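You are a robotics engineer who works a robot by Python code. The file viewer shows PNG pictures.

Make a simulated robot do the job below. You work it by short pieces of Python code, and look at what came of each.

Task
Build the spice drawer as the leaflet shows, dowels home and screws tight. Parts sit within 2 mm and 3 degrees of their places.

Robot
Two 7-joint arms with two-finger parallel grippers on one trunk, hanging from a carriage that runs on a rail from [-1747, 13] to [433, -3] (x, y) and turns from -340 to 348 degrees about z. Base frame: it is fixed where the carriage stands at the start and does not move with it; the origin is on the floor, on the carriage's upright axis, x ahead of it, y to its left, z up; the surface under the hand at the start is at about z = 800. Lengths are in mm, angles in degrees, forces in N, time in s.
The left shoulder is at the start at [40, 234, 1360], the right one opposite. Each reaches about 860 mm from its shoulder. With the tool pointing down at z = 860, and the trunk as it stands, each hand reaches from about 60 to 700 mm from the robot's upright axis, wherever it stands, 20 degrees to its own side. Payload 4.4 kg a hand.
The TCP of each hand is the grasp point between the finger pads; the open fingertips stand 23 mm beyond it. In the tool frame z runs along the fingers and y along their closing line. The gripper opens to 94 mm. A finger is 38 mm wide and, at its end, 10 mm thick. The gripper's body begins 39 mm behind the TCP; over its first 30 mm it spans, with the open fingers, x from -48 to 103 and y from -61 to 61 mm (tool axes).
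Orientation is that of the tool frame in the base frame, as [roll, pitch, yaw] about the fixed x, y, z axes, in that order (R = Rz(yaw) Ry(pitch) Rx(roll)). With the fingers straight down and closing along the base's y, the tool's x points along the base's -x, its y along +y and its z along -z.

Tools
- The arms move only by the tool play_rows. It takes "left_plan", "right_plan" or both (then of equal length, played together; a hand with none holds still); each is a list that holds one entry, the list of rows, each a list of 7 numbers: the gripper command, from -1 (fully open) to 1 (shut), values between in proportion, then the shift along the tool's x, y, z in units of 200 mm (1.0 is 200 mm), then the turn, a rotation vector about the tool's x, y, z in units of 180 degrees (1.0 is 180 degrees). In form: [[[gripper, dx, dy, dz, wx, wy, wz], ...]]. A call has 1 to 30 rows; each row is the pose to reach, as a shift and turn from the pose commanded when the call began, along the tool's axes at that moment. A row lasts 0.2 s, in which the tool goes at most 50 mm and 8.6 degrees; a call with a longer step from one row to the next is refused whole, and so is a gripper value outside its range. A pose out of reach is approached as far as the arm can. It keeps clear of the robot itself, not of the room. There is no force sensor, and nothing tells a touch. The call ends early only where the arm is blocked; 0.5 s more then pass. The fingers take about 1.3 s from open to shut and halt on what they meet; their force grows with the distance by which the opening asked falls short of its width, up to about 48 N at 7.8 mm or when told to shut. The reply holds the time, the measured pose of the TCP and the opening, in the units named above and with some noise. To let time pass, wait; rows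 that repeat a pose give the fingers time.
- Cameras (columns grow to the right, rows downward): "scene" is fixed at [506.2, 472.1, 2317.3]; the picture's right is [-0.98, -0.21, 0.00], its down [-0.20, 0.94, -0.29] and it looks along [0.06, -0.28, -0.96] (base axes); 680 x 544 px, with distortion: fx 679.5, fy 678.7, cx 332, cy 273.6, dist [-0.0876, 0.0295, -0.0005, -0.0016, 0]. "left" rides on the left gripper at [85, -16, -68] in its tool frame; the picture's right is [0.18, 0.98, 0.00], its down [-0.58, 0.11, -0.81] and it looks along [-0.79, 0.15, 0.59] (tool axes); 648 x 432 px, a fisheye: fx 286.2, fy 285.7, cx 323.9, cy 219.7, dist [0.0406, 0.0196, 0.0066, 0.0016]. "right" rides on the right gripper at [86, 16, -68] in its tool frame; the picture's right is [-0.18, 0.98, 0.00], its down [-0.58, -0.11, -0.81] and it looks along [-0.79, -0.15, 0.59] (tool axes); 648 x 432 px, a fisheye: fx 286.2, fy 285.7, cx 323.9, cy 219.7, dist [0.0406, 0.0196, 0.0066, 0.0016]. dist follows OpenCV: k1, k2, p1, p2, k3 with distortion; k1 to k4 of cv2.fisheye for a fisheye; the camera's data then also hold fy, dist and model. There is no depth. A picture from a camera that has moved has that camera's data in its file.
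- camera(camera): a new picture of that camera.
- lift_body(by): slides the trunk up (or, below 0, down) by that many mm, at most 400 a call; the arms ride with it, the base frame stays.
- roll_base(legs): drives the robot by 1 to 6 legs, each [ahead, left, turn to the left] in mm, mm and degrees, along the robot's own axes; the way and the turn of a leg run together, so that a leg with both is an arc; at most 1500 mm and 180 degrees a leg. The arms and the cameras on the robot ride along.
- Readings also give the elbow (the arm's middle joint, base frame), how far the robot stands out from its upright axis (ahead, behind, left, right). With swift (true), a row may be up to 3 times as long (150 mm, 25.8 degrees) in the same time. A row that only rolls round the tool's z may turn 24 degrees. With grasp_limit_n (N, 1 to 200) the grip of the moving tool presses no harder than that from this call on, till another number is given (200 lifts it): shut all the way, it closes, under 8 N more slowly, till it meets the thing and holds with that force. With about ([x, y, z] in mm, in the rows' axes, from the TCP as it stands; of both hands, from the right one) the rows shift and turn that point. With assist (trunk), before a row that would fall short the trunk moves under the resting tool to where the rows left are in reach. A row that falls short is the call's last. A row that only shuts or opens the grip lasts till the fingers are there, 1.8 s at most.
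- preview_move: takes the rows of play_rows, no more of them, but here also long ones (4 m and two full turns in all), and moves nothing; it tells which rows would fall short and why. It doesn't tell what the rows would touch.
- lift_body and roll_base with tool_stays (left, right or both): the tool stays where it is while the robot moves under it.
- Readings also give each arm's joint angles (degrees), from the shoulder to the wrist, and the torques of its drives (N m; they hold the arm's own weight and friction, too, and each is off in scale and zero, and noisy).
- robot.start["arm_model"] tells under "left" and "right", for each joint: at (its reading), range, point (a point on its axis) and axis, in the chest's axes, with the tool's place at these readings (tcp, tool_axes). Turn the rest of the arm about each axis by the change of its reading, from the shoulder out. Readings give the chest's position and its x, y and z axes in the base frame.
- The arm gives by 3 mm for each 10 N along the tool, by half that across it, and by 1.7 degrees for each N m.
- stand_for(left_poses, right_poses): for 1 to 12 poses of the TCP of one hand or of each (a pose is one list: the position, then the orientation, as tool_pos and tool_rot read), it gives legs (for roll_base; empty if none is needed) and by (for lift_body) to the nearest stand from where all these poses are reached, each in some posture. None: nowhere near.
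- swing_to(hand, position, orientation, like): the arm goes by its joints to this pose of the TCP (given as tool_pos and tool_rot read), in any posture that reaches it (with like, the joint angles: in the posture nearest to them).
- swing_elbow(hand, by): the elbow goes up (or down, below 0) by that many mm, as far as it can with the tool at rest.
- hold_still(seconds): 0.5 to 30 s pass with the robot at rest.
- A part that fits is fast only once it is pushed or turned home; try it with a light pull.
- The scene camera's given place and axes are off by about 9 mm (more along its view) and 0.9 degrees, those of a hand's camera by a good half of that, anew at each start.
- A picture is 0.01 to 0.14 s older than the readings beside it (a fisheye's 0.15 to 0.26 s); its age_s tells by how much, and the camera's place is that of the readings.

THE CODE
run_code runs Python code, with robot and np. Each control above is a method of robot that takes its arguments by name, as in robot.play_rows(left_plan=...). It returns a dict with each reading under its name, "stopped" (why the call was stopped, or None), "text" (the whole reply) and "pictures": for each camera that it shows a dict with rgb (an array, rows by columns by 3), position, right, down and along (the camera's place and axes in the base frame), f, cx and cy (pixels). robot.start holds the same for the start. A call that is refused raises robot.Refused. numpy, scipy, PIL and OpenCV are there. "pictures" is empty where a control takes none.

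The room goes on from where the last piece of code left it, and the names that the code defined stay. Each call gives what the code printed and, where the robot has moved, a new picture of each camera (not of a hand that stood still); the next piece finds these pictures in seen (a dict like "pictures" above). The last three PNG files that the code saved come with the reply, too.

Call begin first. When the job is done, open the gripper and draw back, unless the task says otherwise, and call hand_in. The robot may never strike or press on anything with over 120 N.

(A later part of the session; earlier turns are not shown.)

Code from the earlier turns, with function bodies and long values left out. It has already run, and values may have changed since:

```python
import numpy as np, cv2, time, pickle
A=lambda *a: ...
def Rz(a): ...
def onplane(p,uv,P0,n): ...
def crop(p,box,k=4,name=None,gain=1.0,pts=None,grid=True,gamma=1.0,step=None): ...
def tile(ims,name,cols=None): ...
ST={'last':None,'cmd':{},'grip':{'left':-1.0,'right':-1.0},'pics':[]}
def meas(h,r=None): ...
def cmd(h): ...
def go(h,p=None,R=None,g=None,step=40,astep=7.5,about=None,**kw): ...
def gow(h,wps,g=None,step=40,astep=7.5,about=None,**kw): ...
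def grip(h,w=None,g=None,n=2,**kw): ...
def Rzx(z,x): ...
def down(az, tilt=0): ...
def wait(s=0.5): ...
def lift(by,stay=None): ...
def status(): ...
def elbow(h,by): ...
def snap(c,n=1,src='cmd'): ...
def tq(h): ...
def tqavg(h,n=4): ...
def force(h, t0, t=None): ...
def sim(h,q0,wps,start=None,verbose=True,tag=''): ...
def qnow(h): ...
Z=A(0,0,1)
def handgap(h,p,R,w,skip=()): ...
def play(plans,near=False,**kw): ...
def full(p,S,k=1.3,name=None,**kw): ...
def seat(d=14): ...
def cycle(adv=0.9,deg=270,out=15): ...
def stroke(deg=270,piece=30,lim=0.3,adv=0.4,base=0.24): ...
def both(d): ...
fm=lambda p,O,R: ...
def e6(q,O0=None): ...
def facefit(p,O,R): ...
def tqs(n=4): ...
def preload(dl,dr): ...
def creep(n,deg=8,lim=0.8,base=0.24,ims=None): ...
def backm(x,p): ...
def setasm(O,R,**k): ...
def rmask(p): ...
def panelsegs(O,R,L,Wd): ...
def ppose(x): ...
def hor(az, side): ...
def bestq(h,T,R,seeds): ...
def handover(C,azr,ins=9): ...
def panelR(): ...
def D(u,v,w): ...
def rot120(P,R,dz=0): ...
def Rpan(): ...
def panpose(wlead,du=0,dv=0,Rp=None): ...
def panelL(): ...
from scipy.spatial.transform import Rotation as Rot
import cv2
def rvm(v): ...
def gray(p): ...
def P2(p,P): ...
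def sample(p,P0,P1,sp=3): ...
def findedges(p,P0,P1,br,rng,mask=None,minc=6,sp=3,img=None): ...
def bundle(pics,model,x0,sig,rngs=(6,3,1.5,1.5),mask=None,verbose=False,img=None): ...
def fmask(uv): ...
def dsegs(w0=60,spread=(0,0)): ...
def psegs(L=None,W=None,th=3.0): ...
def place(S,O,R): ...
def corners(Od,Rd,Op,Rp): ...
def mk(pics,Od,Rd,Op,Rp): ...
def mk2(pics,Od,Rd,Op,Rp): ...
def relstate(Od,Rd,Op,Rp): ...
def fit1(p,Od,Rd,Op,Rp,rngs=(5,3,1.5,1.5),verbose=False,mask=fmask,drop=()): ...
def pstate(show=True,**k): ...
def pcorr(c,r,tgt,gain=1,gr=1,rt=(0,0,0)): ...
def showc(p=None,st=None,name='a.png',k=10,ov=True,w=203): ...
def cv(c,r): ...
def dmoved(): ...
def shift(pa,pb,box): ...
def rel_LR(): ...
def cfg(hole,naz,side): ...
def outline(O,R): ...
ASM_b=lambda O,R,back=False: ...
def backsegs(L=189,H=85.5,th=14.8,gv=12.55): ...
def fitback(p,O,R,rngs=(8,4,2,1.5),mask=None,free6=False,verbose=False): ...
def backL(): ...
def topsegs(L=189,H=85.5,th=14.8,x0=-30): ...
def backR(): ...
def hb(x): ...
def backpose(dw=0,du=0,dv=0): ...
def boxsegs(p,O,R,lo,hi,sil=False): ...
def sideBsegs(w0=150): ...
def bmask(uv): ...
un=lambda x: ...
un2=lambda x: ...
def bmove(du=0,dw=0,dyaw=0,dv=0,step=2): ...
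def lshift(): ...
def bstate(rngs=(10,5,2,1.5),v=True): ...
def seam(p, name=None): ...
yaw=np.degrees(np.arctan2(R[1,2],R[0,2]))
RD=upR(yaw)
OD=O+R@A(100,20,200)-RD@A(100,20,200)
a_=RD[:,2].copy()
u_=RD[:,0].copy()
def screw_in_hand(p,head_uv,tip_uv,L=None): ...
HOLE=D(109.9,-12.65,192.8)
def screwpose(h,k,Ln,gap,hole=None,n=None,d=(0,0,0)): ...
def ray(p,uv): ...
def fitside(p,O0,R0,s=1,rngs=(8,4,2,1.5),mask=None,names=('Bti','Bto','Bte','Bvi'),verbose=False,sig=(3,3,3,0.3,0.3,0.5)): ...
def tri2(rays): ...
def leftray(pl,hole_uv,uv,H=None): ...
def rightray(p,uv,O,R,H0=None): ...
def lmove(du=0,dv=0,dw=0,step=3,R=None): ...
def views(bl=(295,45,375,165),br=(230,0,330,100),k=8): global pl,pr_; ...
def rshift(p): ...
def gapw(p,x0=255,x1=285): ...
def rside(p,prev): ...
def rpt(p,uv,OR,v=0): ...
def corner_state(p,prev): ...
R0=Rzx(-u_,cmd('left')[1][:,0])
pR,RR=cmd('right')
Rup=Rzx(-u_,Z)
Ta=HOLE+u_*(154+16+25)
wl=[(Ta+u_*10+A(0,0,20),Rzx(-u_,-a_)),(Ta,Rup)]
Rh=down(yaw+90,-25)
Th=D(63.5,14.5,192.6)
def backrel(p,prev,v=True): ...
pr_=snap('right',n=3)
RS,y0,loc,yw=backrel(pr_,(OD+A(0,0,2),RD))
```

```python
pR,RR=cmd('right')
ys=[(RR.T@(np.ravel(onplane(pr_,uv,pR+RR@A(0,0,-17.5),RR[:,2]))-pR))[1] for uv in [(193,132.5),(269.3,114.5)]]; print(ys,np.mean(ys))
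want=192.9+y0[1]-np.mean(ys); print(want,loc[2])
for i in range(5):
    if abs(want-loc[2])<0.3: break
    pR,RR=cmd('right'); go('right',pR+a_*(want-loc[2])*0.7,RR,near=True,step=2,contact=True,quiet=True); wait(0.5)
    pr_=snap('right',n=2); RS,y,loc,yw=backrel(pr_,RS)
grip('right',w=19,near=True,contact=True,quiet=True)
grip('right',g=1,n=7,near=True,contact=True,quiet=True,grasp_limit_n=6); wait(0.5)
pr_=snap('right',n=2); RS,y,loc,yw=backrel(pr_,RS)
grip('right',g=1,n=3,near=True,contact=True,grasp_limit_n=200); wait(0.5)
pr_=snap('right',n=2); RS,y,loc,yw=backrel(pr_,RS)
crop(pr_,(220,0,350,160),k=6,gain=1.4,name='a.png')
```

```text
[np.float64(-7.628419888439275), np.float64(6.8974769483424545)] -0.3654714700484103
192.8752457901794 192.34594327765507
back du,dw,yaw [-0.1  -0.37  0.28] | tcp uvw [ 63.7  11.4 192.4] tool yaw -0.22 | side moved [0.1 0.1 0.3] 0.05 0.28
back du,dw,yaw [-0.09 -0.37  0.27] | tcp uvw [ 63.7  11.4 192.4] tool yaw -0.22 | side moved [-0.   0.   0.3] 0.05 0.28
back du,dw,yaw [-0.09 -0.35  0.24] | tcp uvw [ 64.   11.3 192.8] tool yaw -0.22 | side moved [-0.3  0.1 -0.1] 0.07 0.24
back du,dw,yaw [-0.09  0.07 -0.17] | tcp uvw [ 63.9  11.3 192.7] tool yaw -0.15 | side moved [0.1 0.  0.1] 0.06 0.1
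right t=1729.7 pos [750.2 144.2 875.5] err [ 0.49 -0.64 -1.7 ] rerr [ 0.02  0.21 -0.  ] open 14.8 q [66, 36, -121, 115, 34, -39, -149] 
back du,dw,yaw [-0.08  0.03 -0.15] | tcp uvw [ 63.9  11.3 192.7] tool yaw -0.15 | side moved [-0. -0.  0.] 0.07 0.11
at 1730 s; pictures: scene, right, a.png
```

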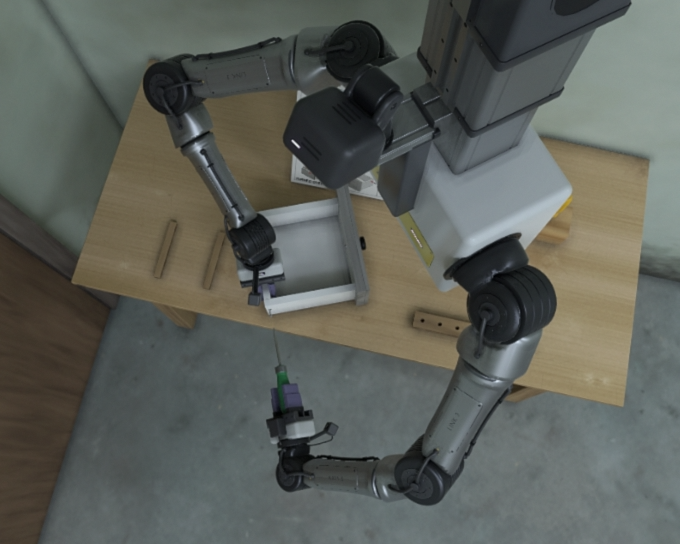

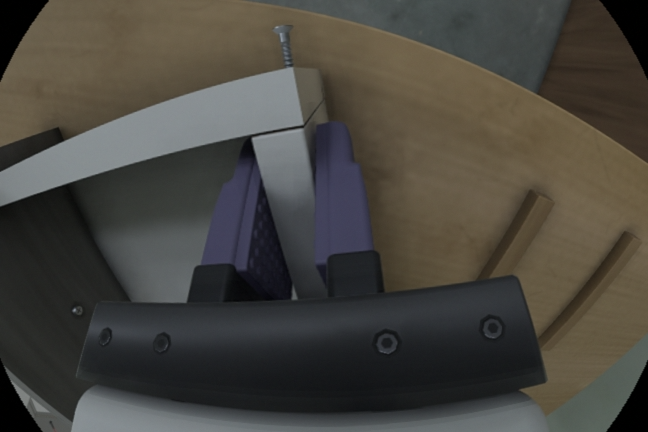

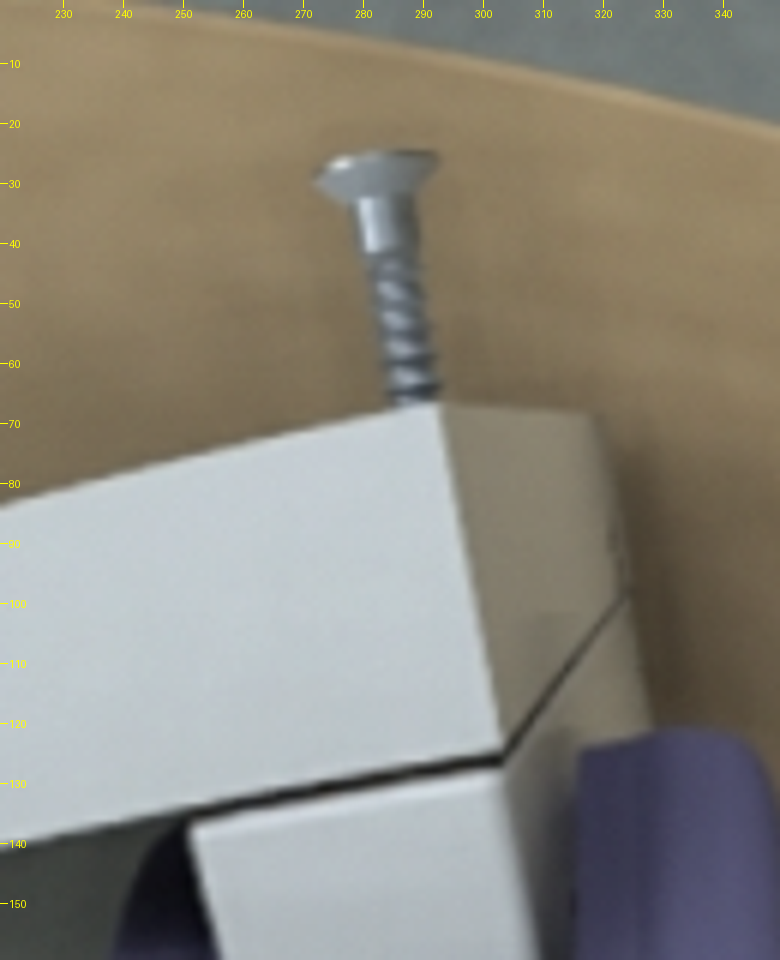

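```python
lmove(-14,step=5)
views(bl=(295,15,355,75),br=(250,0,320,75),k=11)
```

```text
at 1732 s; pictures: scene, left, a.png
```

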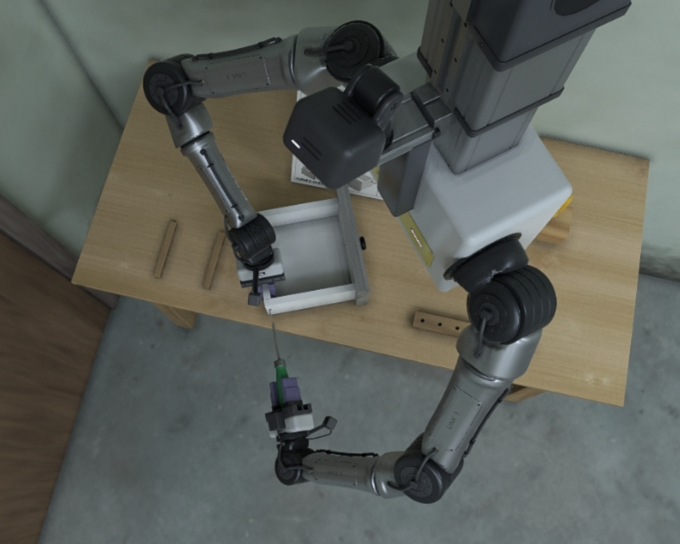

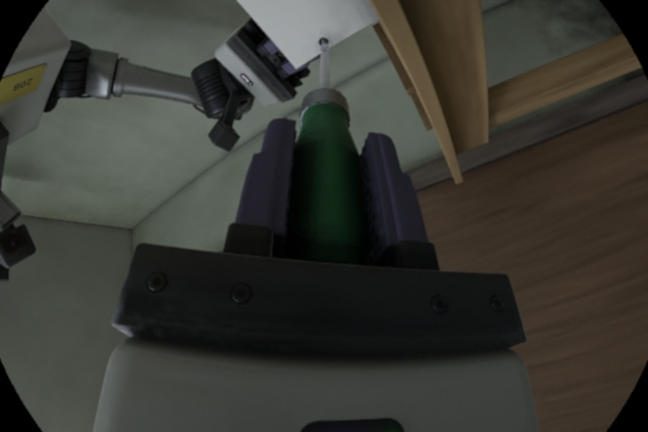

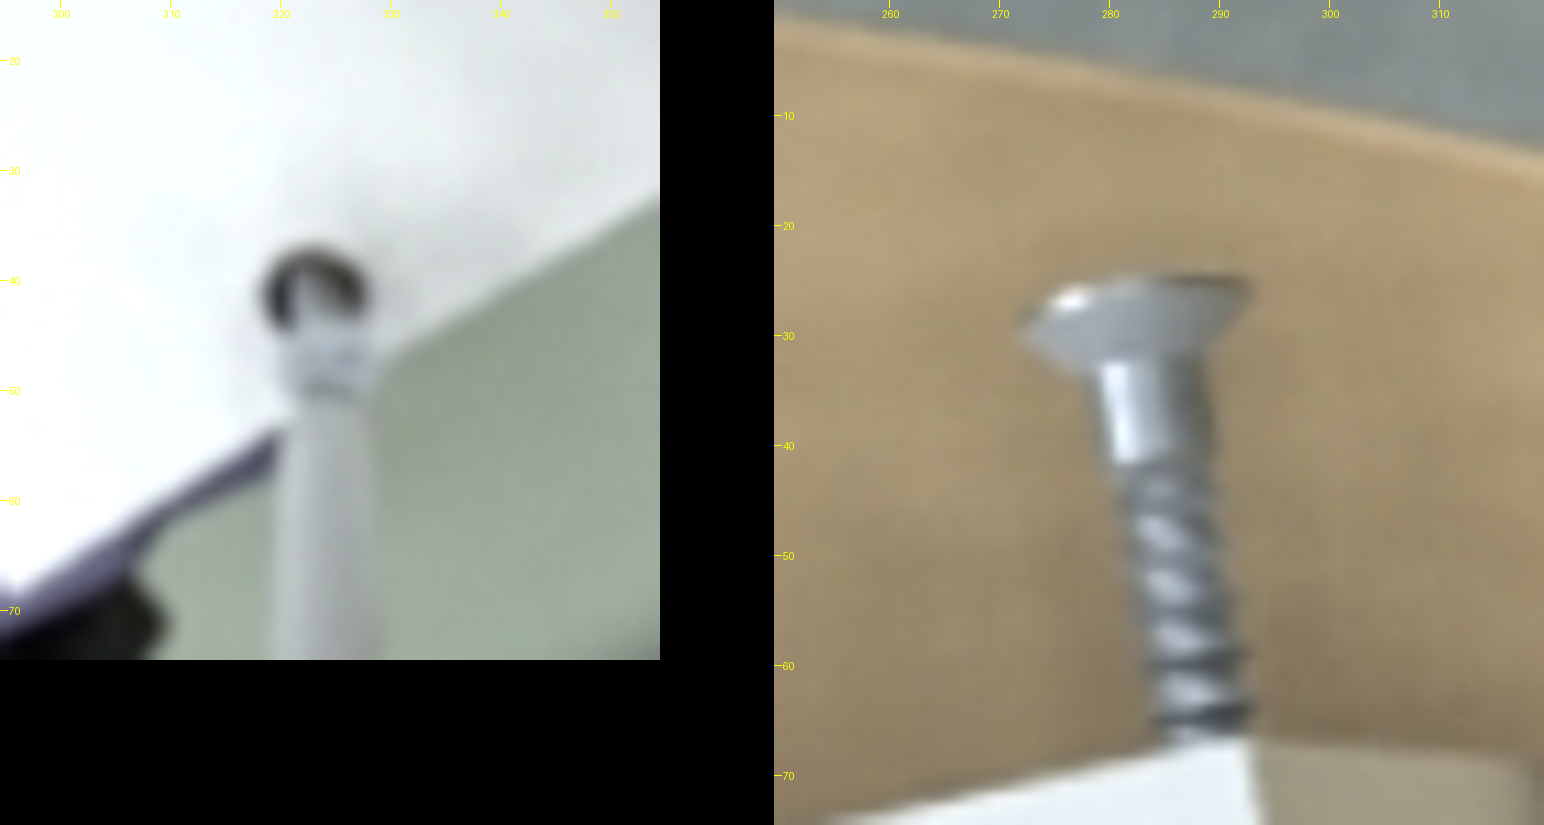

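```python
lmove(-7,step=4)
PHI=0
def rollto(phi,about=A(0,0,0),adv=0,st=15):
    global PHI
    pL,RL_=cmd('left'); n=max(1,int(np.ceil(abs(phi-PHI)/st))); c=pL+RL_@about
    rows=[]
    for i in range(1,n+1):
        R=RL_@Rz((phi-PHI)*i/n); rows.append((c-R@about+RL_[:,2]*adv*i/n,R))
    r=play({'left':(rows,ST['grip']['left'])},near=True,contact=True,quiet=True); PHI=phi; return r
ims=[];CAL=[]
for phi in (-60,0,45,90,135,180,225):
    rollto(phi); wait(0.5)
    p=snap('right',n=2); q=snap('left',n=2); CAL.append((phi,p,q,cmd('left')))
    ims.append(crop(p,(262,0,302,40),k=7,gain=1.5))
ims+= [crop(c[2],(304,28,344,68),k=7,gain=1.5) for c in CAL]
tile(ims,'a.png',cols=7); print(qnow('left'))
```

```text
[  18.6   21.5  -38.3   58.5  -57.5   87.4 -115. ]
at 1744 s; pictures: scene, left, a.png
```

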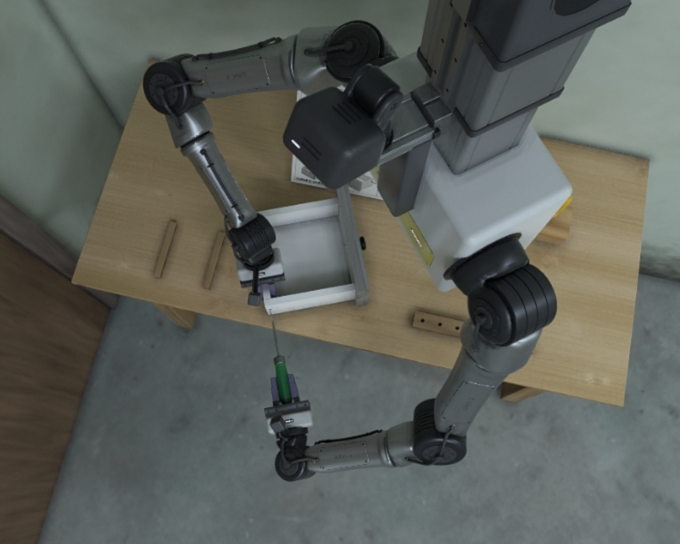

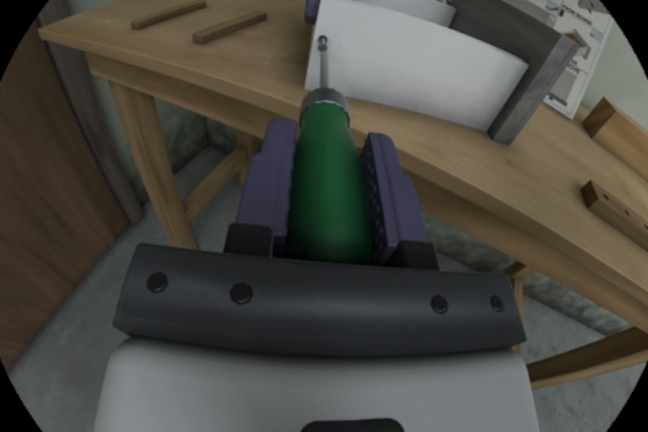

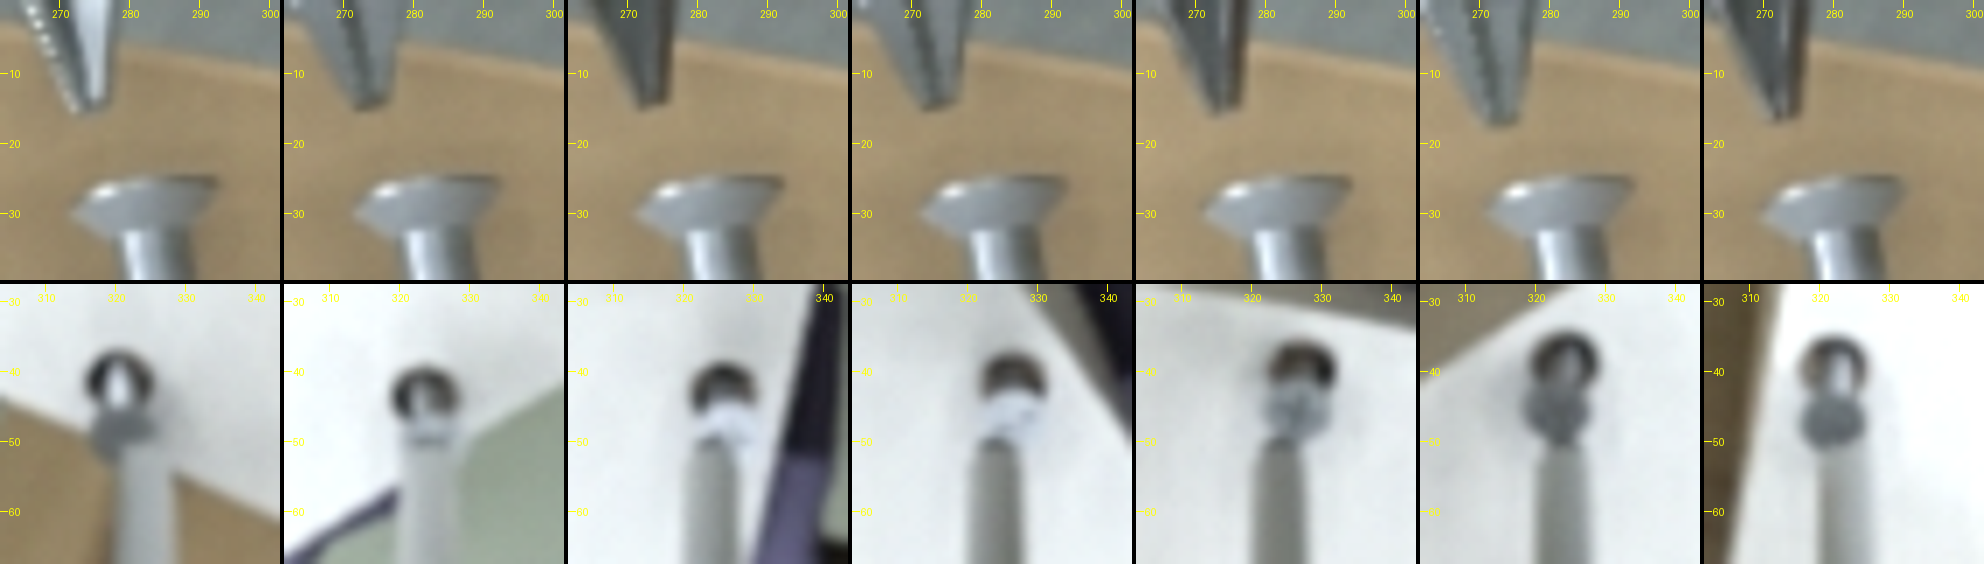

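```python
for c,uvh,uvt in [(CAL[4],(282.3,27.3),(274.3,15.6)),(CAL[6],(280.3,27.3),(272.6,16.6))]:
    RS,y,loc,yw=backrel(c[1],RS)
    print(rpt(c[1],uvh,RS),rpt(c[1],uvt,RS,v=-2))
lmove(0,1.9,2.1,step=2)
ims=[];ims2=[];CAL=[]
for phi in (225,135,45,-45):
    rollto(phi); wait(0.5)
    p=snap('right',n=2); q=snap('left',n=3); CAL.append((phi,p,q,cmd('left')))
    ims.append(crop(p,(262,0,302,40),k=11,gain=1.5)); ims2.append(crop(q,(310,32,338,60),k=440/28,gain=1.5))
tile(ims+ims2,'a.png',cols=4); print(qnow('left'))
```

```text
back du,dw,yaw [-0.08  0.03 -0.16] | tcp uvw [ 63.9  11.4 192.7] tool yaw -0.15 | side moved [-0. -0.  0.] 0.06 0.11
[16.19  0.    0.7 ] [21.46 -2.   -1.69]
back du,dw,yaw [-0.07  0.05 -0.15] | tcp uvw [ 63.9  11.4 192.7] tool yaw -0.14 | side moved [-0. -0. -0.] 0.06 0.12
[16.35  0.    0.04] [21.24 -2.   -2.32]
[ 37.1  30.4 -83.8  58.3 -18.8  74.4 138.1]
at 1752 s; pictures: scene, left, a.png
```

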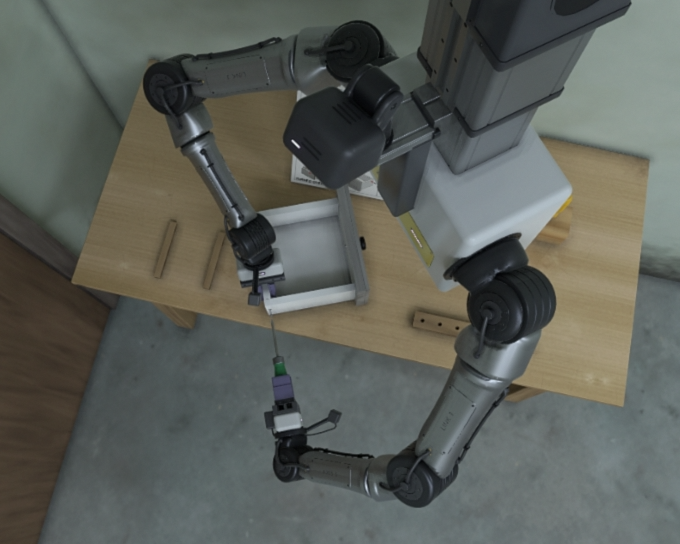

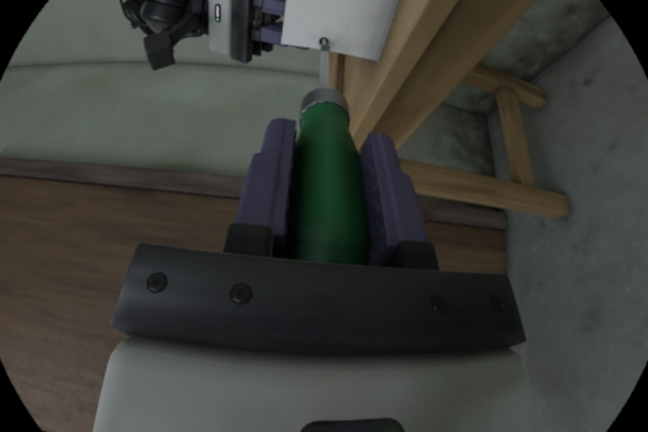

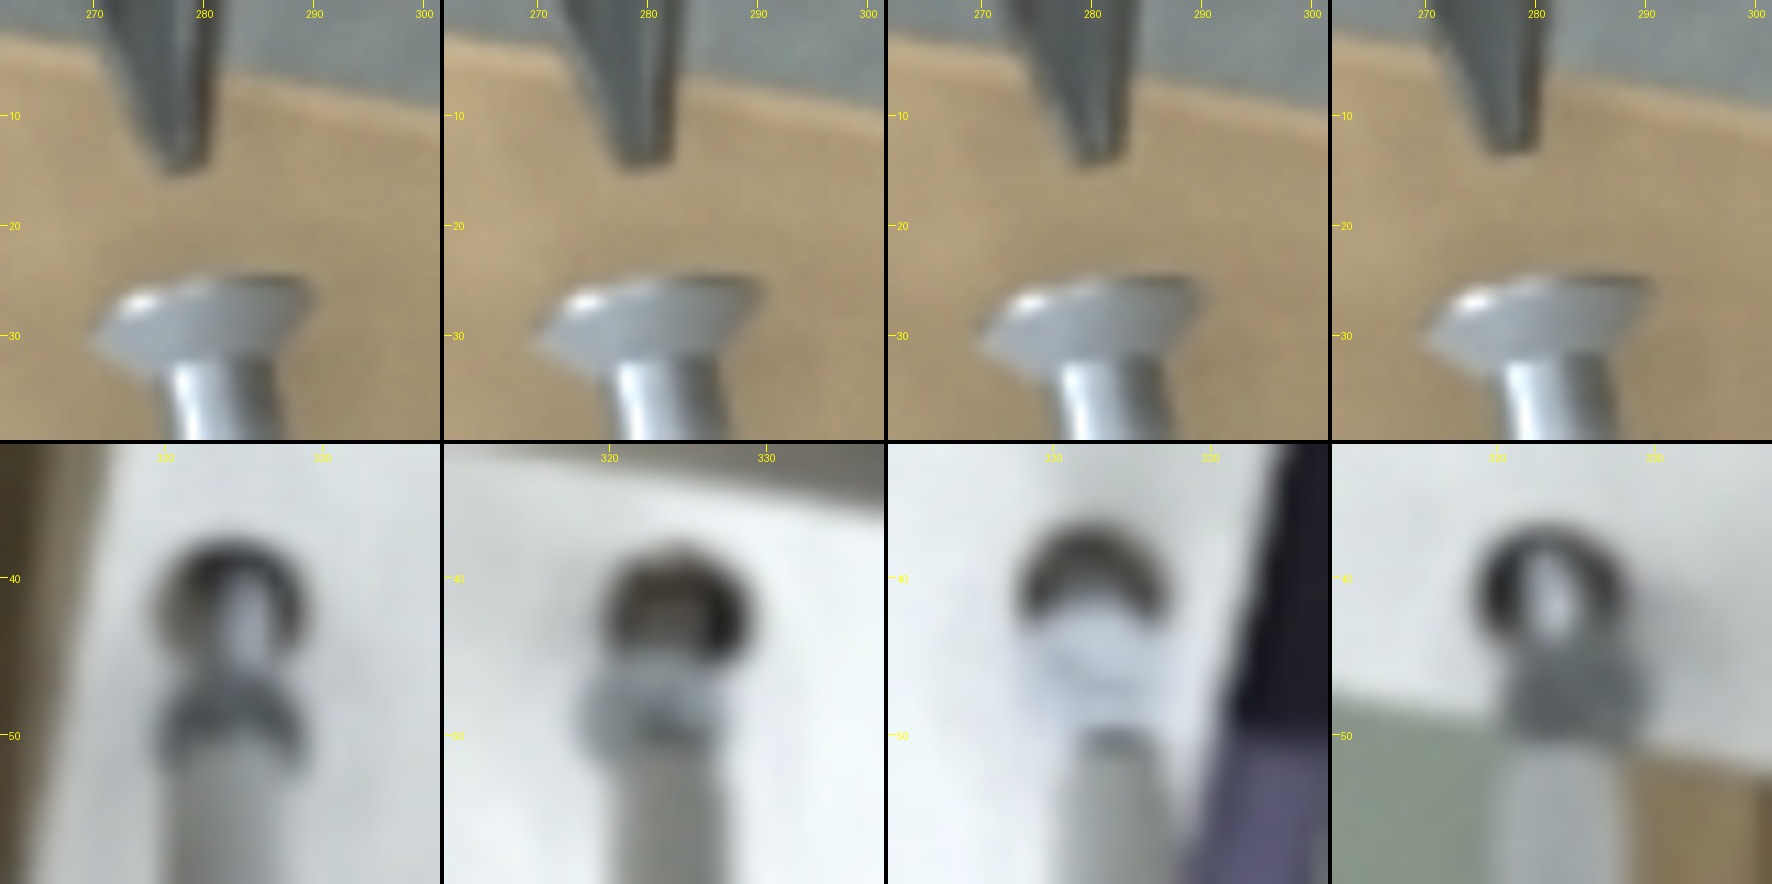

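```python
rollto(-62)
lmove(0,-0.7,-0.2,step=2)
TQ0=tqavg('left'); ims=[]
for du in (-3,-2.5,-1.5,-2):
    lmove(du,step=1.5); p=snap('right',n=2); ims.append(crop(p,(262,0,312,75),k=8,gain=1.5))
    print(np.round(RD.T@(meas('left')[0]-cmd('left')[0]),1),np.round(RD.T@np.ravel(force('left',TQ0))[:3],1))
tile(ims,'a.png')
```

```text
[ 0.3 -1.6  0.8] [ 1.  -1.7  1.3]
[-0.5 -1.8 -0. ] [-0.2 -2.2  1. ]
[-0.6 -1.  -1.5] [-0.5  2.5 -1.5]
[ 1.1 -0.6 -1.1] [-3.4  0.6  0.2]
at 1761 s; pictures: scene, left, a.png
```

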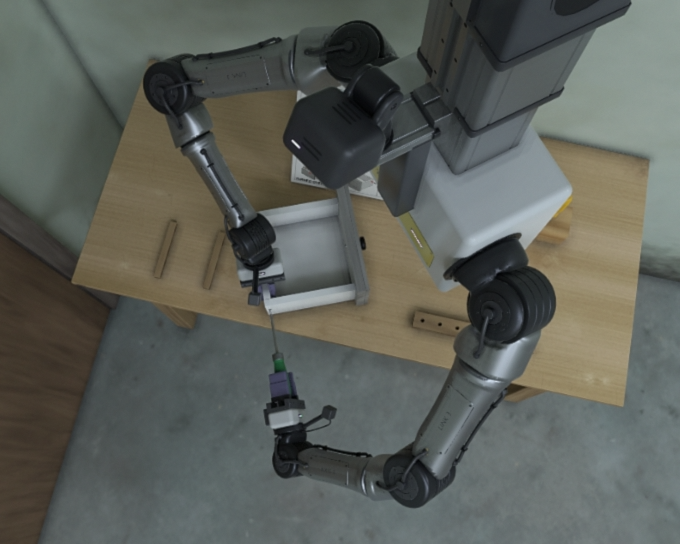

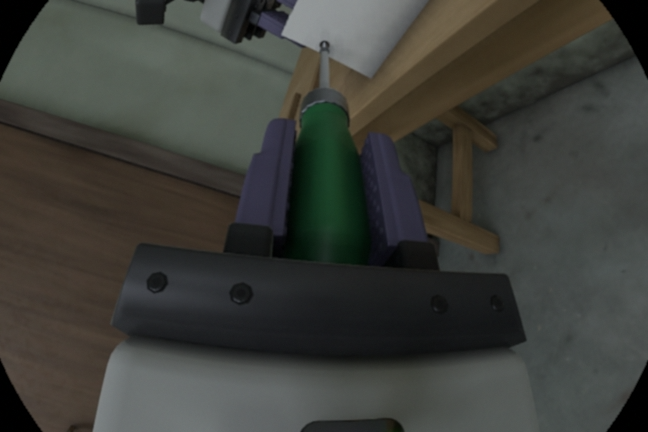

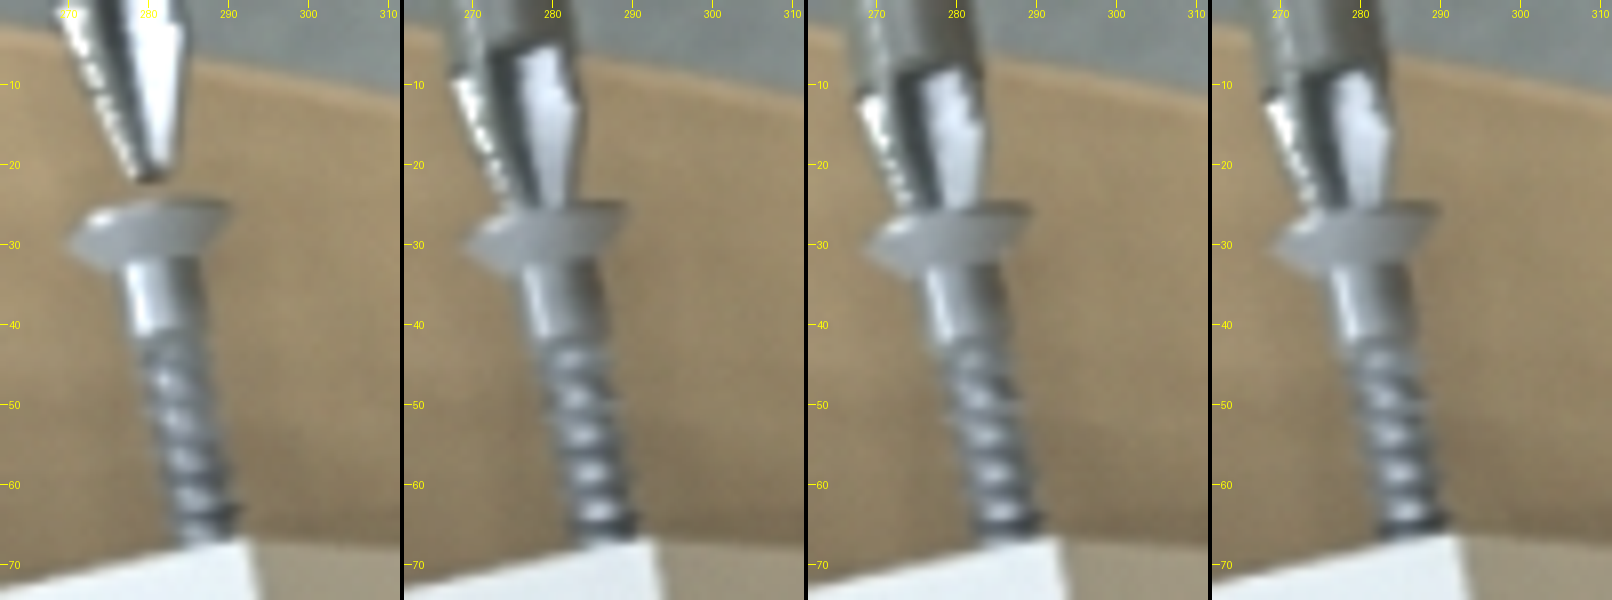

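```python
def rlag():
    return np.degrees(Rot.from_matrix(cmd('left')[1].T@meas('left')[1]).as_rotvec())[2]
def rep(tag=''):
    t=tq('left'); print(tag,'phi',round(PHI),'q7 %.0f tq7 %.2f lag %.2f'%(qnow('left')[6],t[6],rlag()),'Lerr',np.round(RD.T@(meas('left')[0]-cmd('left')[0]),1),'Rerr',np.round(RD.T@(meas('right')[0]-cmd('right')[0]),1))
lmove(-4.5,0.6,0.2,step=1.5); rep()
ims=[crop(snap('right',n=2),(262,0,322,140),k=5,gain=1.5)]
for phi in (-15,30,100,170,235):
    rollto(phi,adv=(phi-PHI)/360*1.8,st=12); wait(0.5); rep()
    ims.append(crop(snap('right',n=2),(262,0,322,140),k=5,gain=1.5))
tile(ims,'a.png')
```

```text
phi -62 q7 154 tq7 0.21 lag -0.26 Lerr [ 4.4 -3.  -0.3] Rerr [-1.2 -2.  -1. ]
 phi -15 q7 111 tq7 0.13 lag -0.36 Lerr [ 4.2 -2.2 -0. ] Rerr [-1.2 -2.  -0.9]
 phi 30 q7 70 tq7 0.20 lag -0.26 Lerr [ 5.4  0.  -0.8] Rerr [-1.4 -2.  -0.7]
 phi 100 q7 5 tq7 0.14 lag -0.46 Lerr [ 5.4  0.2 -1.1] Rerr [-1.4 -2.  -0.7]
 phi 170 q7 -61 tq7 0.13 lag -0.66 Lerr [ 4.6 -1.6 -1. ] Rerr [-1.5 -2.  -0.7]
 phi 235 q7 -124 tq7 0.16 lag -0.27 Lerr [ 5.4 -1.5 -0.3] Rerr [-1.5 -2.  -0.7]
at 1772 s; pictures: scene, left, a.png
```

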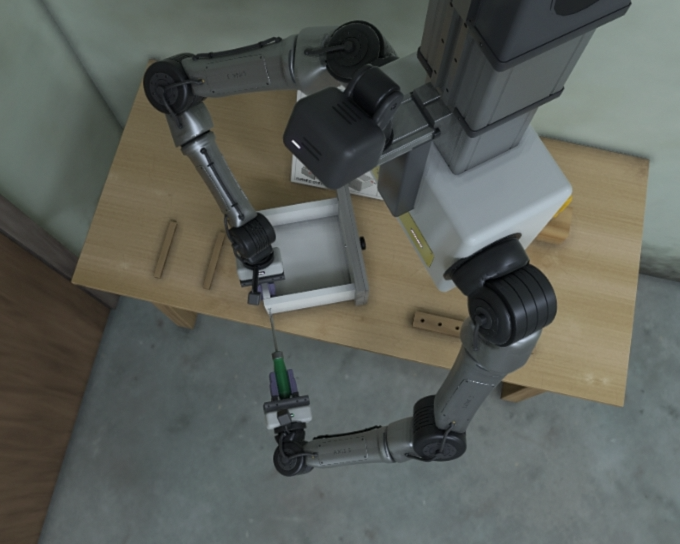

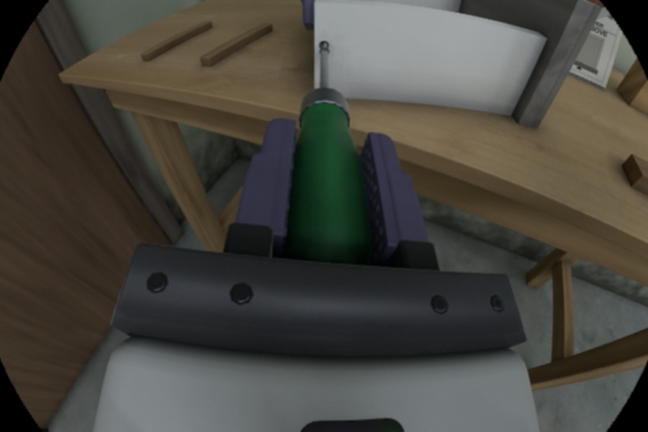

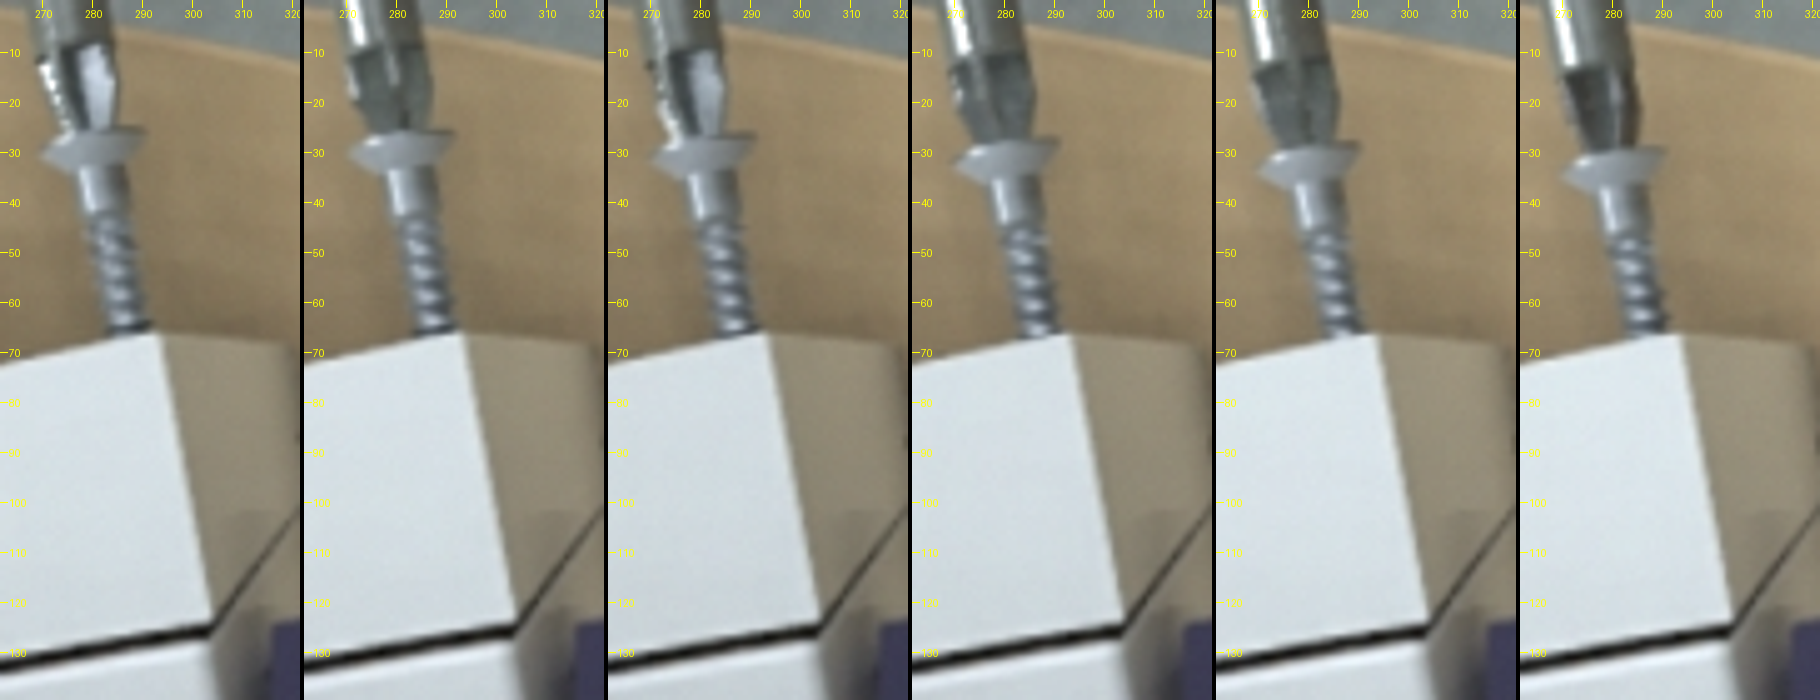

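```python
pH=snap('right',n=2); TPL=gray(pH)[30:42,268:294].astype(np.float32); TPL0=(281.0,31.3)   # template of the head, and its top centre
def headpos(p,near=None):
    g=gray(p)[10:85,255:310].astype(np.float32); m=cv2.matchTemplate(g,TPL,cv2.TM_CCOEFF_NORMED)
    j,i=np.unravel_index(m.argmax(),m.shape)
    def sub(v,k): return 0 if k in(0,len(v)-1) else 0.5*(v[k-1]-v[k+1])/(v[k-1]-2*v[k]+v[k+1])
    uv=(TPL0[0]+255+i+sub(m[j],i)-268,TPL0[1]+10+j+sub(m[:,i],j)-30)
    return uv,float(m.max())
def protr(p):
    global RS
    RS,y,loc,yw=backrel(p,RS,v=False); uv,sc=headpos(p); return rpt(p,uv,RS),sc,y
print(protr(pH))
PITCH=1.75
def axial(d,step=3):
    pL,RL_=cmd('left'); go('left',pL+RL_[:,2]*d,RL_,near=True,step=step,contact=True,quiet=True)
def restroke(back=270,wd=15):
    axial(-wd,step=4); rollto(PHI-back,st=22); axial(wd-9,step=4); axial(9,step=1.8)
def fwd(deg=270,piece=90,lim=0.4):
    out=[]
    for i in range(int(round(deg/piece))):
        rollto(PHI+piece,adv=piece/360*PITCH,st=15); t=0.24-tq('left')[6]; out.append(round(t,2))
        if t>lim: break
    return out
ims=[]
for k_ in range(3):
    restroke(); p=snap('right'); ims.append(crop(p,(262,0,322,90),k=5,gain=1.5))
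    o=fwd(); wait(0.5); p=snap('right',n=2); ims.append(crop(p,(262,0,322,90),k=5,gain=1.5))
    pr,sc,y=protr(p); print(o,np.round(pr,2),round(sc,2),np.round(y,2)); rep()
tile(ims,'a.png')
```

```text
(array([14.68,  0.  , -0.32]), 1.0, array([-0.19, -0.19, -0.3 ]))
[np.float64(0.13), np.float64(0.16), np.float64(0.11)] [13.2   0.   -0.31] 0.98 [-0.18 -0.19 -0.28]
 phi 235 q7 -123 tq7 0.09 lag -0.57 Lerr [ 4.6 -0.8 -1.2] Rerr [-1.7 -2.1  0.3]
[np.float64(0.06), np.float64(0.22), np.float64(0.21)] [11.82  0.   -0.14] 0.94 [-0.11 -0.07 -0.23]
 phi 235 q7 -123 tq7 0.05 lag -0.47 Lerr [ 4.1 -2.5  1. ] Rerr [-2.1 -1.3  0.5]
[np.float64(0.19), np.float64(0.24), np.float64(0.2)] [10.52  0.   -0.24] 0.93 [-0.14 -0.17 -0.2 ]
 phi 235 q7 -123 tq7 0.07 lag -0.67 Lerr [ 4.7 -2.2  0. ] Rerr [-1.5 -1.9 -0.6]
at 1809 s; pictures: scene, left, a.png
```

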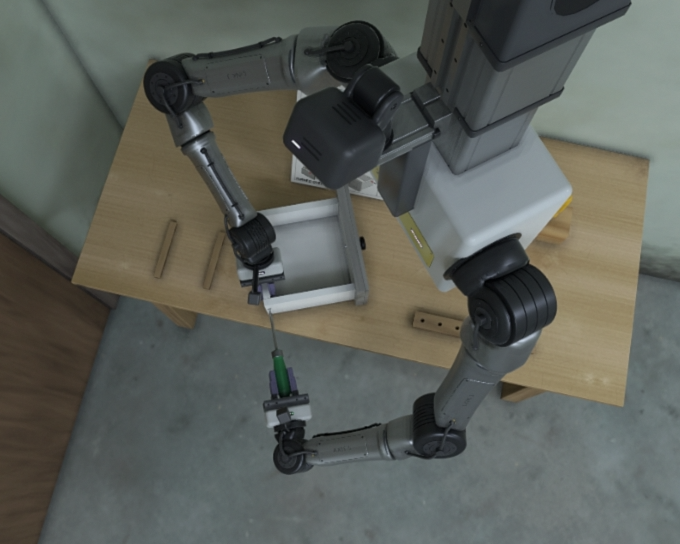

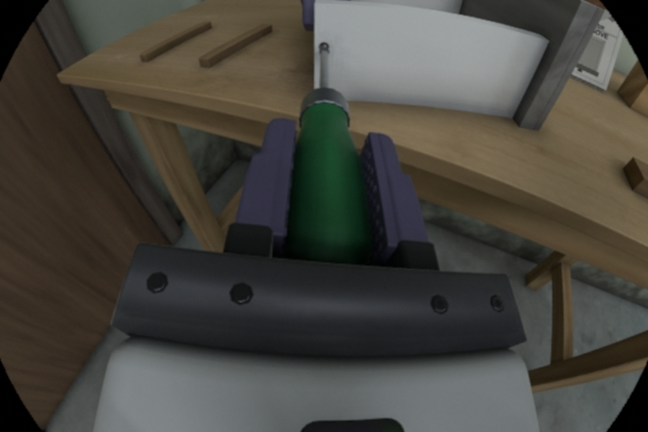

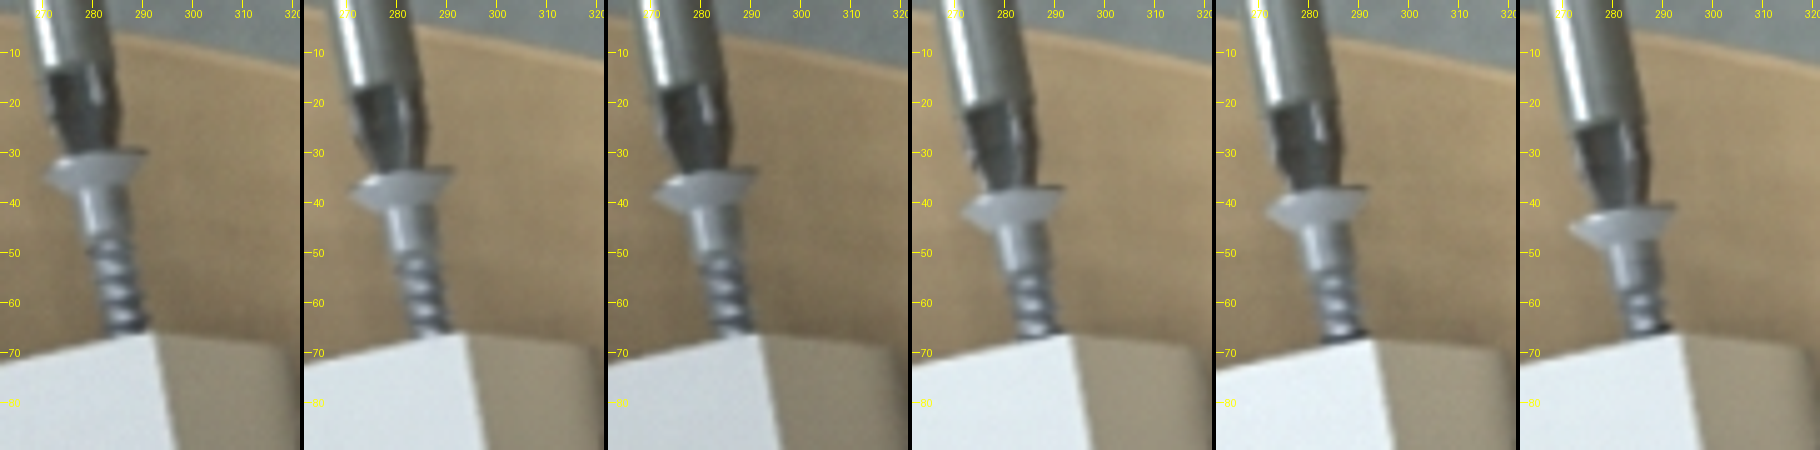

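```python
PITCH=1.8
axial(2.5,step=1.3)
last=10.52; ims=[]
for k_ in range(4):
    restroke(wd=17)
    o=fwd(lim=0.5); wait(0.5); p=snap('right',n=2); ims.append(crop(p,(262,0,322,140),k=5,gain=1.5))
    pr,sc,y=protr(p); print(o,np.round(pr,2),round(sc,2),np.round(y,2)); rep()
    if last-pr[0]<0.9 or len(o)<3: break
    last=pr[0]
tile(ims,'a.png')
```

```text
[np.float64(0.24), np.float64(0.3), np.float64(0.24)] [ 9.34  0.   -0.59] 0.96 [-0.03 -0.53 -0.34]
 phi 235 q7 -122 tq7 -0.03 lag -0.87 Lerr [ 6.7 -1.9 -0.8] Rerr [-3.9 -1.3 -1.1]
[np.float64(0.27), np.float64(0.26), np.float64(0.24)] [ 8.11  0.   -0.62] 0.87 [ 0.04 -0.61 -0.4 ]
 phi 235 q7 -123 tq7 0.01 lag -0.67 Lerr [ 5.6 -0.6 -1. ] Rerr [-2.7 -1.7 -0.5]
[np.float64(0.25), np.float64(0.34), np.float64(0.29)] [ 6.65  0.   -0.78] 0.9 [-0.06 -0.72 -0.32]
 phi 235 q7 -122 tq7 -0.07 lag -0.67 Lerr [ 6.6 -1.8 -0.9] Rerr [-2.8 -1.6 -1.1]
[np.float64(0.26), np.float64(0.37), np.float64(0.33)] [ 5.63  0.   -0.63] 0.74 [-0.07 -0.61 -0.26]
 phi 235 q7 -122 tq7 -0.07 lag -0.77 Lerr [ 4.9 -1.9 -0.5] Rerr [-2.5 -1.9  0.9]
at 1859 s; pictures: scene, left, a.png
```

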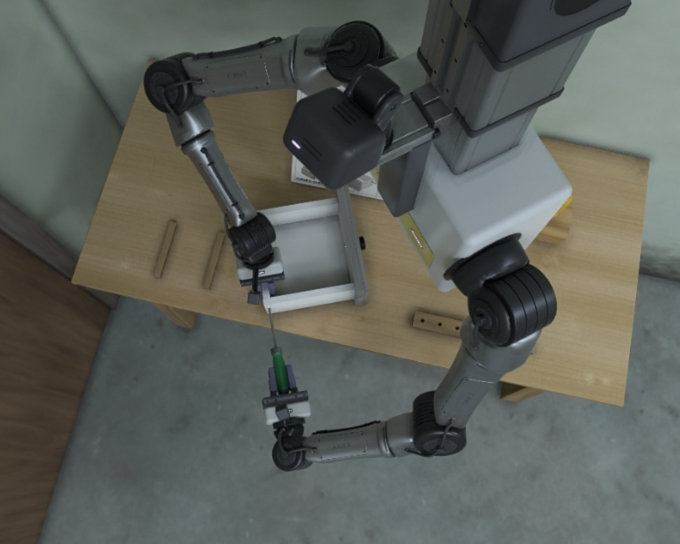

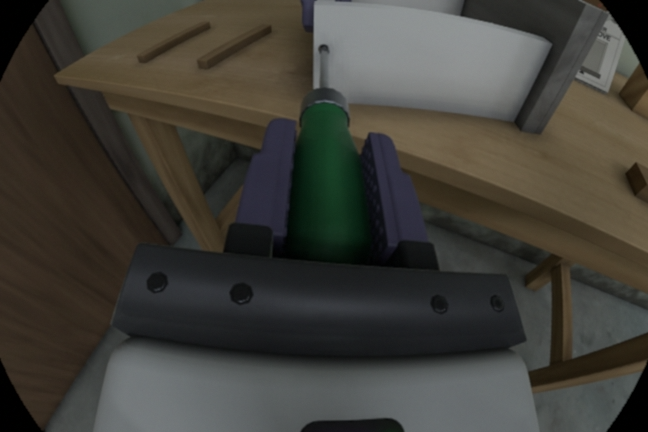

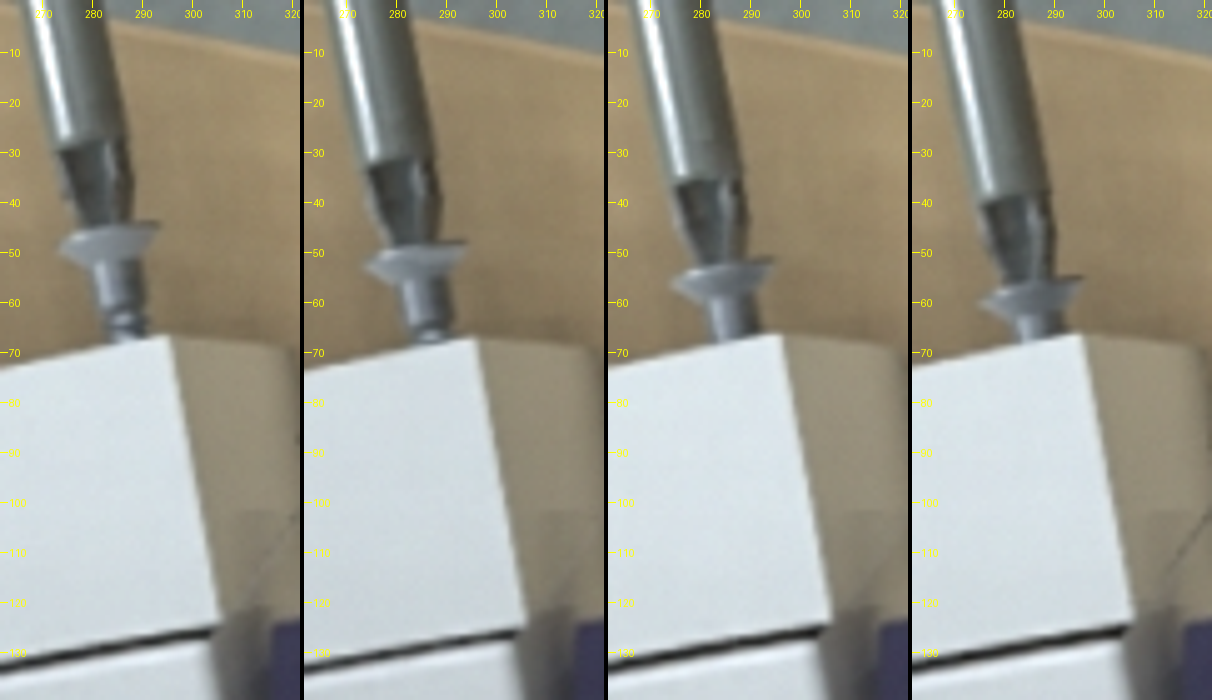

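```python
axial(1.0,step=1)
ims=[]
for k_ in range(3):
    restroke(wd=18)
    o=fwd(piece=45,lim=0.56); wait(0.5); p=snap('right',n=2); ims.append(crop(p,(262,20,322,140),k=6,gain=1.5))
    RS,y,loc,yw=backrel(p,RS,v=False); print(np.round(o,2),np.round(y,2)); rep()
    if len(o)<6: break
ims.append(crop(snap('left',n=2),(304,30,344,70),k=14,gain=1.4))
tile(ims,'a.png')
```

```text
[0.29 0.28 0.39 0.38 0.36 0.34] [ 0.12 -1.09 -0.39]
 phi 235 q7 -122 tq7 -0.18 lag -0.77 Lerr [ 6.4 -1.1 -0.3] Rerr [-3.8 -2.9 -0.6]
[0.31 0.32 0.39 0.4  0.4  0.44] [ 0.09 -0.43 -0.27]
 phi 235 q7 -121 tq7 -0.14 lag -0.98 Lerr [ 6.8 -0.2  0.7] Rerr [-3.1 -1.5  1.1]
[0.39 0.42 0.4  0.38 0.43 0.42] [ 0.07 -0.4  -0.3 ]
 phi 235 q7 -121 tq7 -0.18 lag -1.07 Lerr [ 5.1 -0.1 -0.9] Rerr [-2.9 -1.2  0.7]
at 1901 s; pictures: scene, left
```

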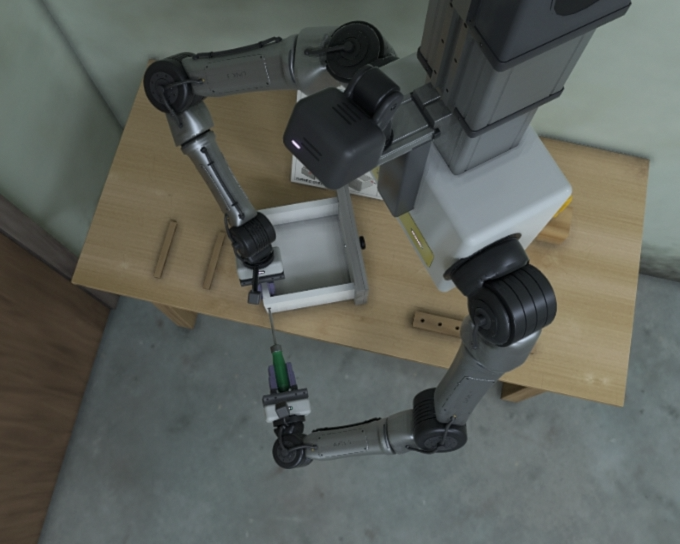

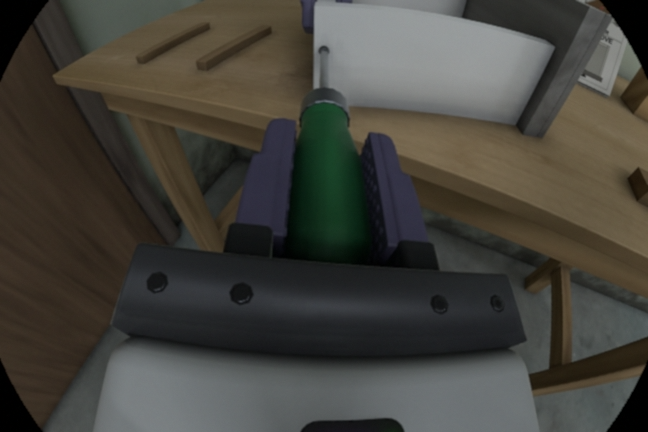

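```python
tile(ims,'b.png')
import os; print(os.getcwd(),os.path.getmtime('a.png'),os.path.getmtime('b.png'))
```

```text
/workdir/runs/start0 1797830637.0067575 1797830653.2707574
at 1901 s; pictures: none, as the robot has not moved
```

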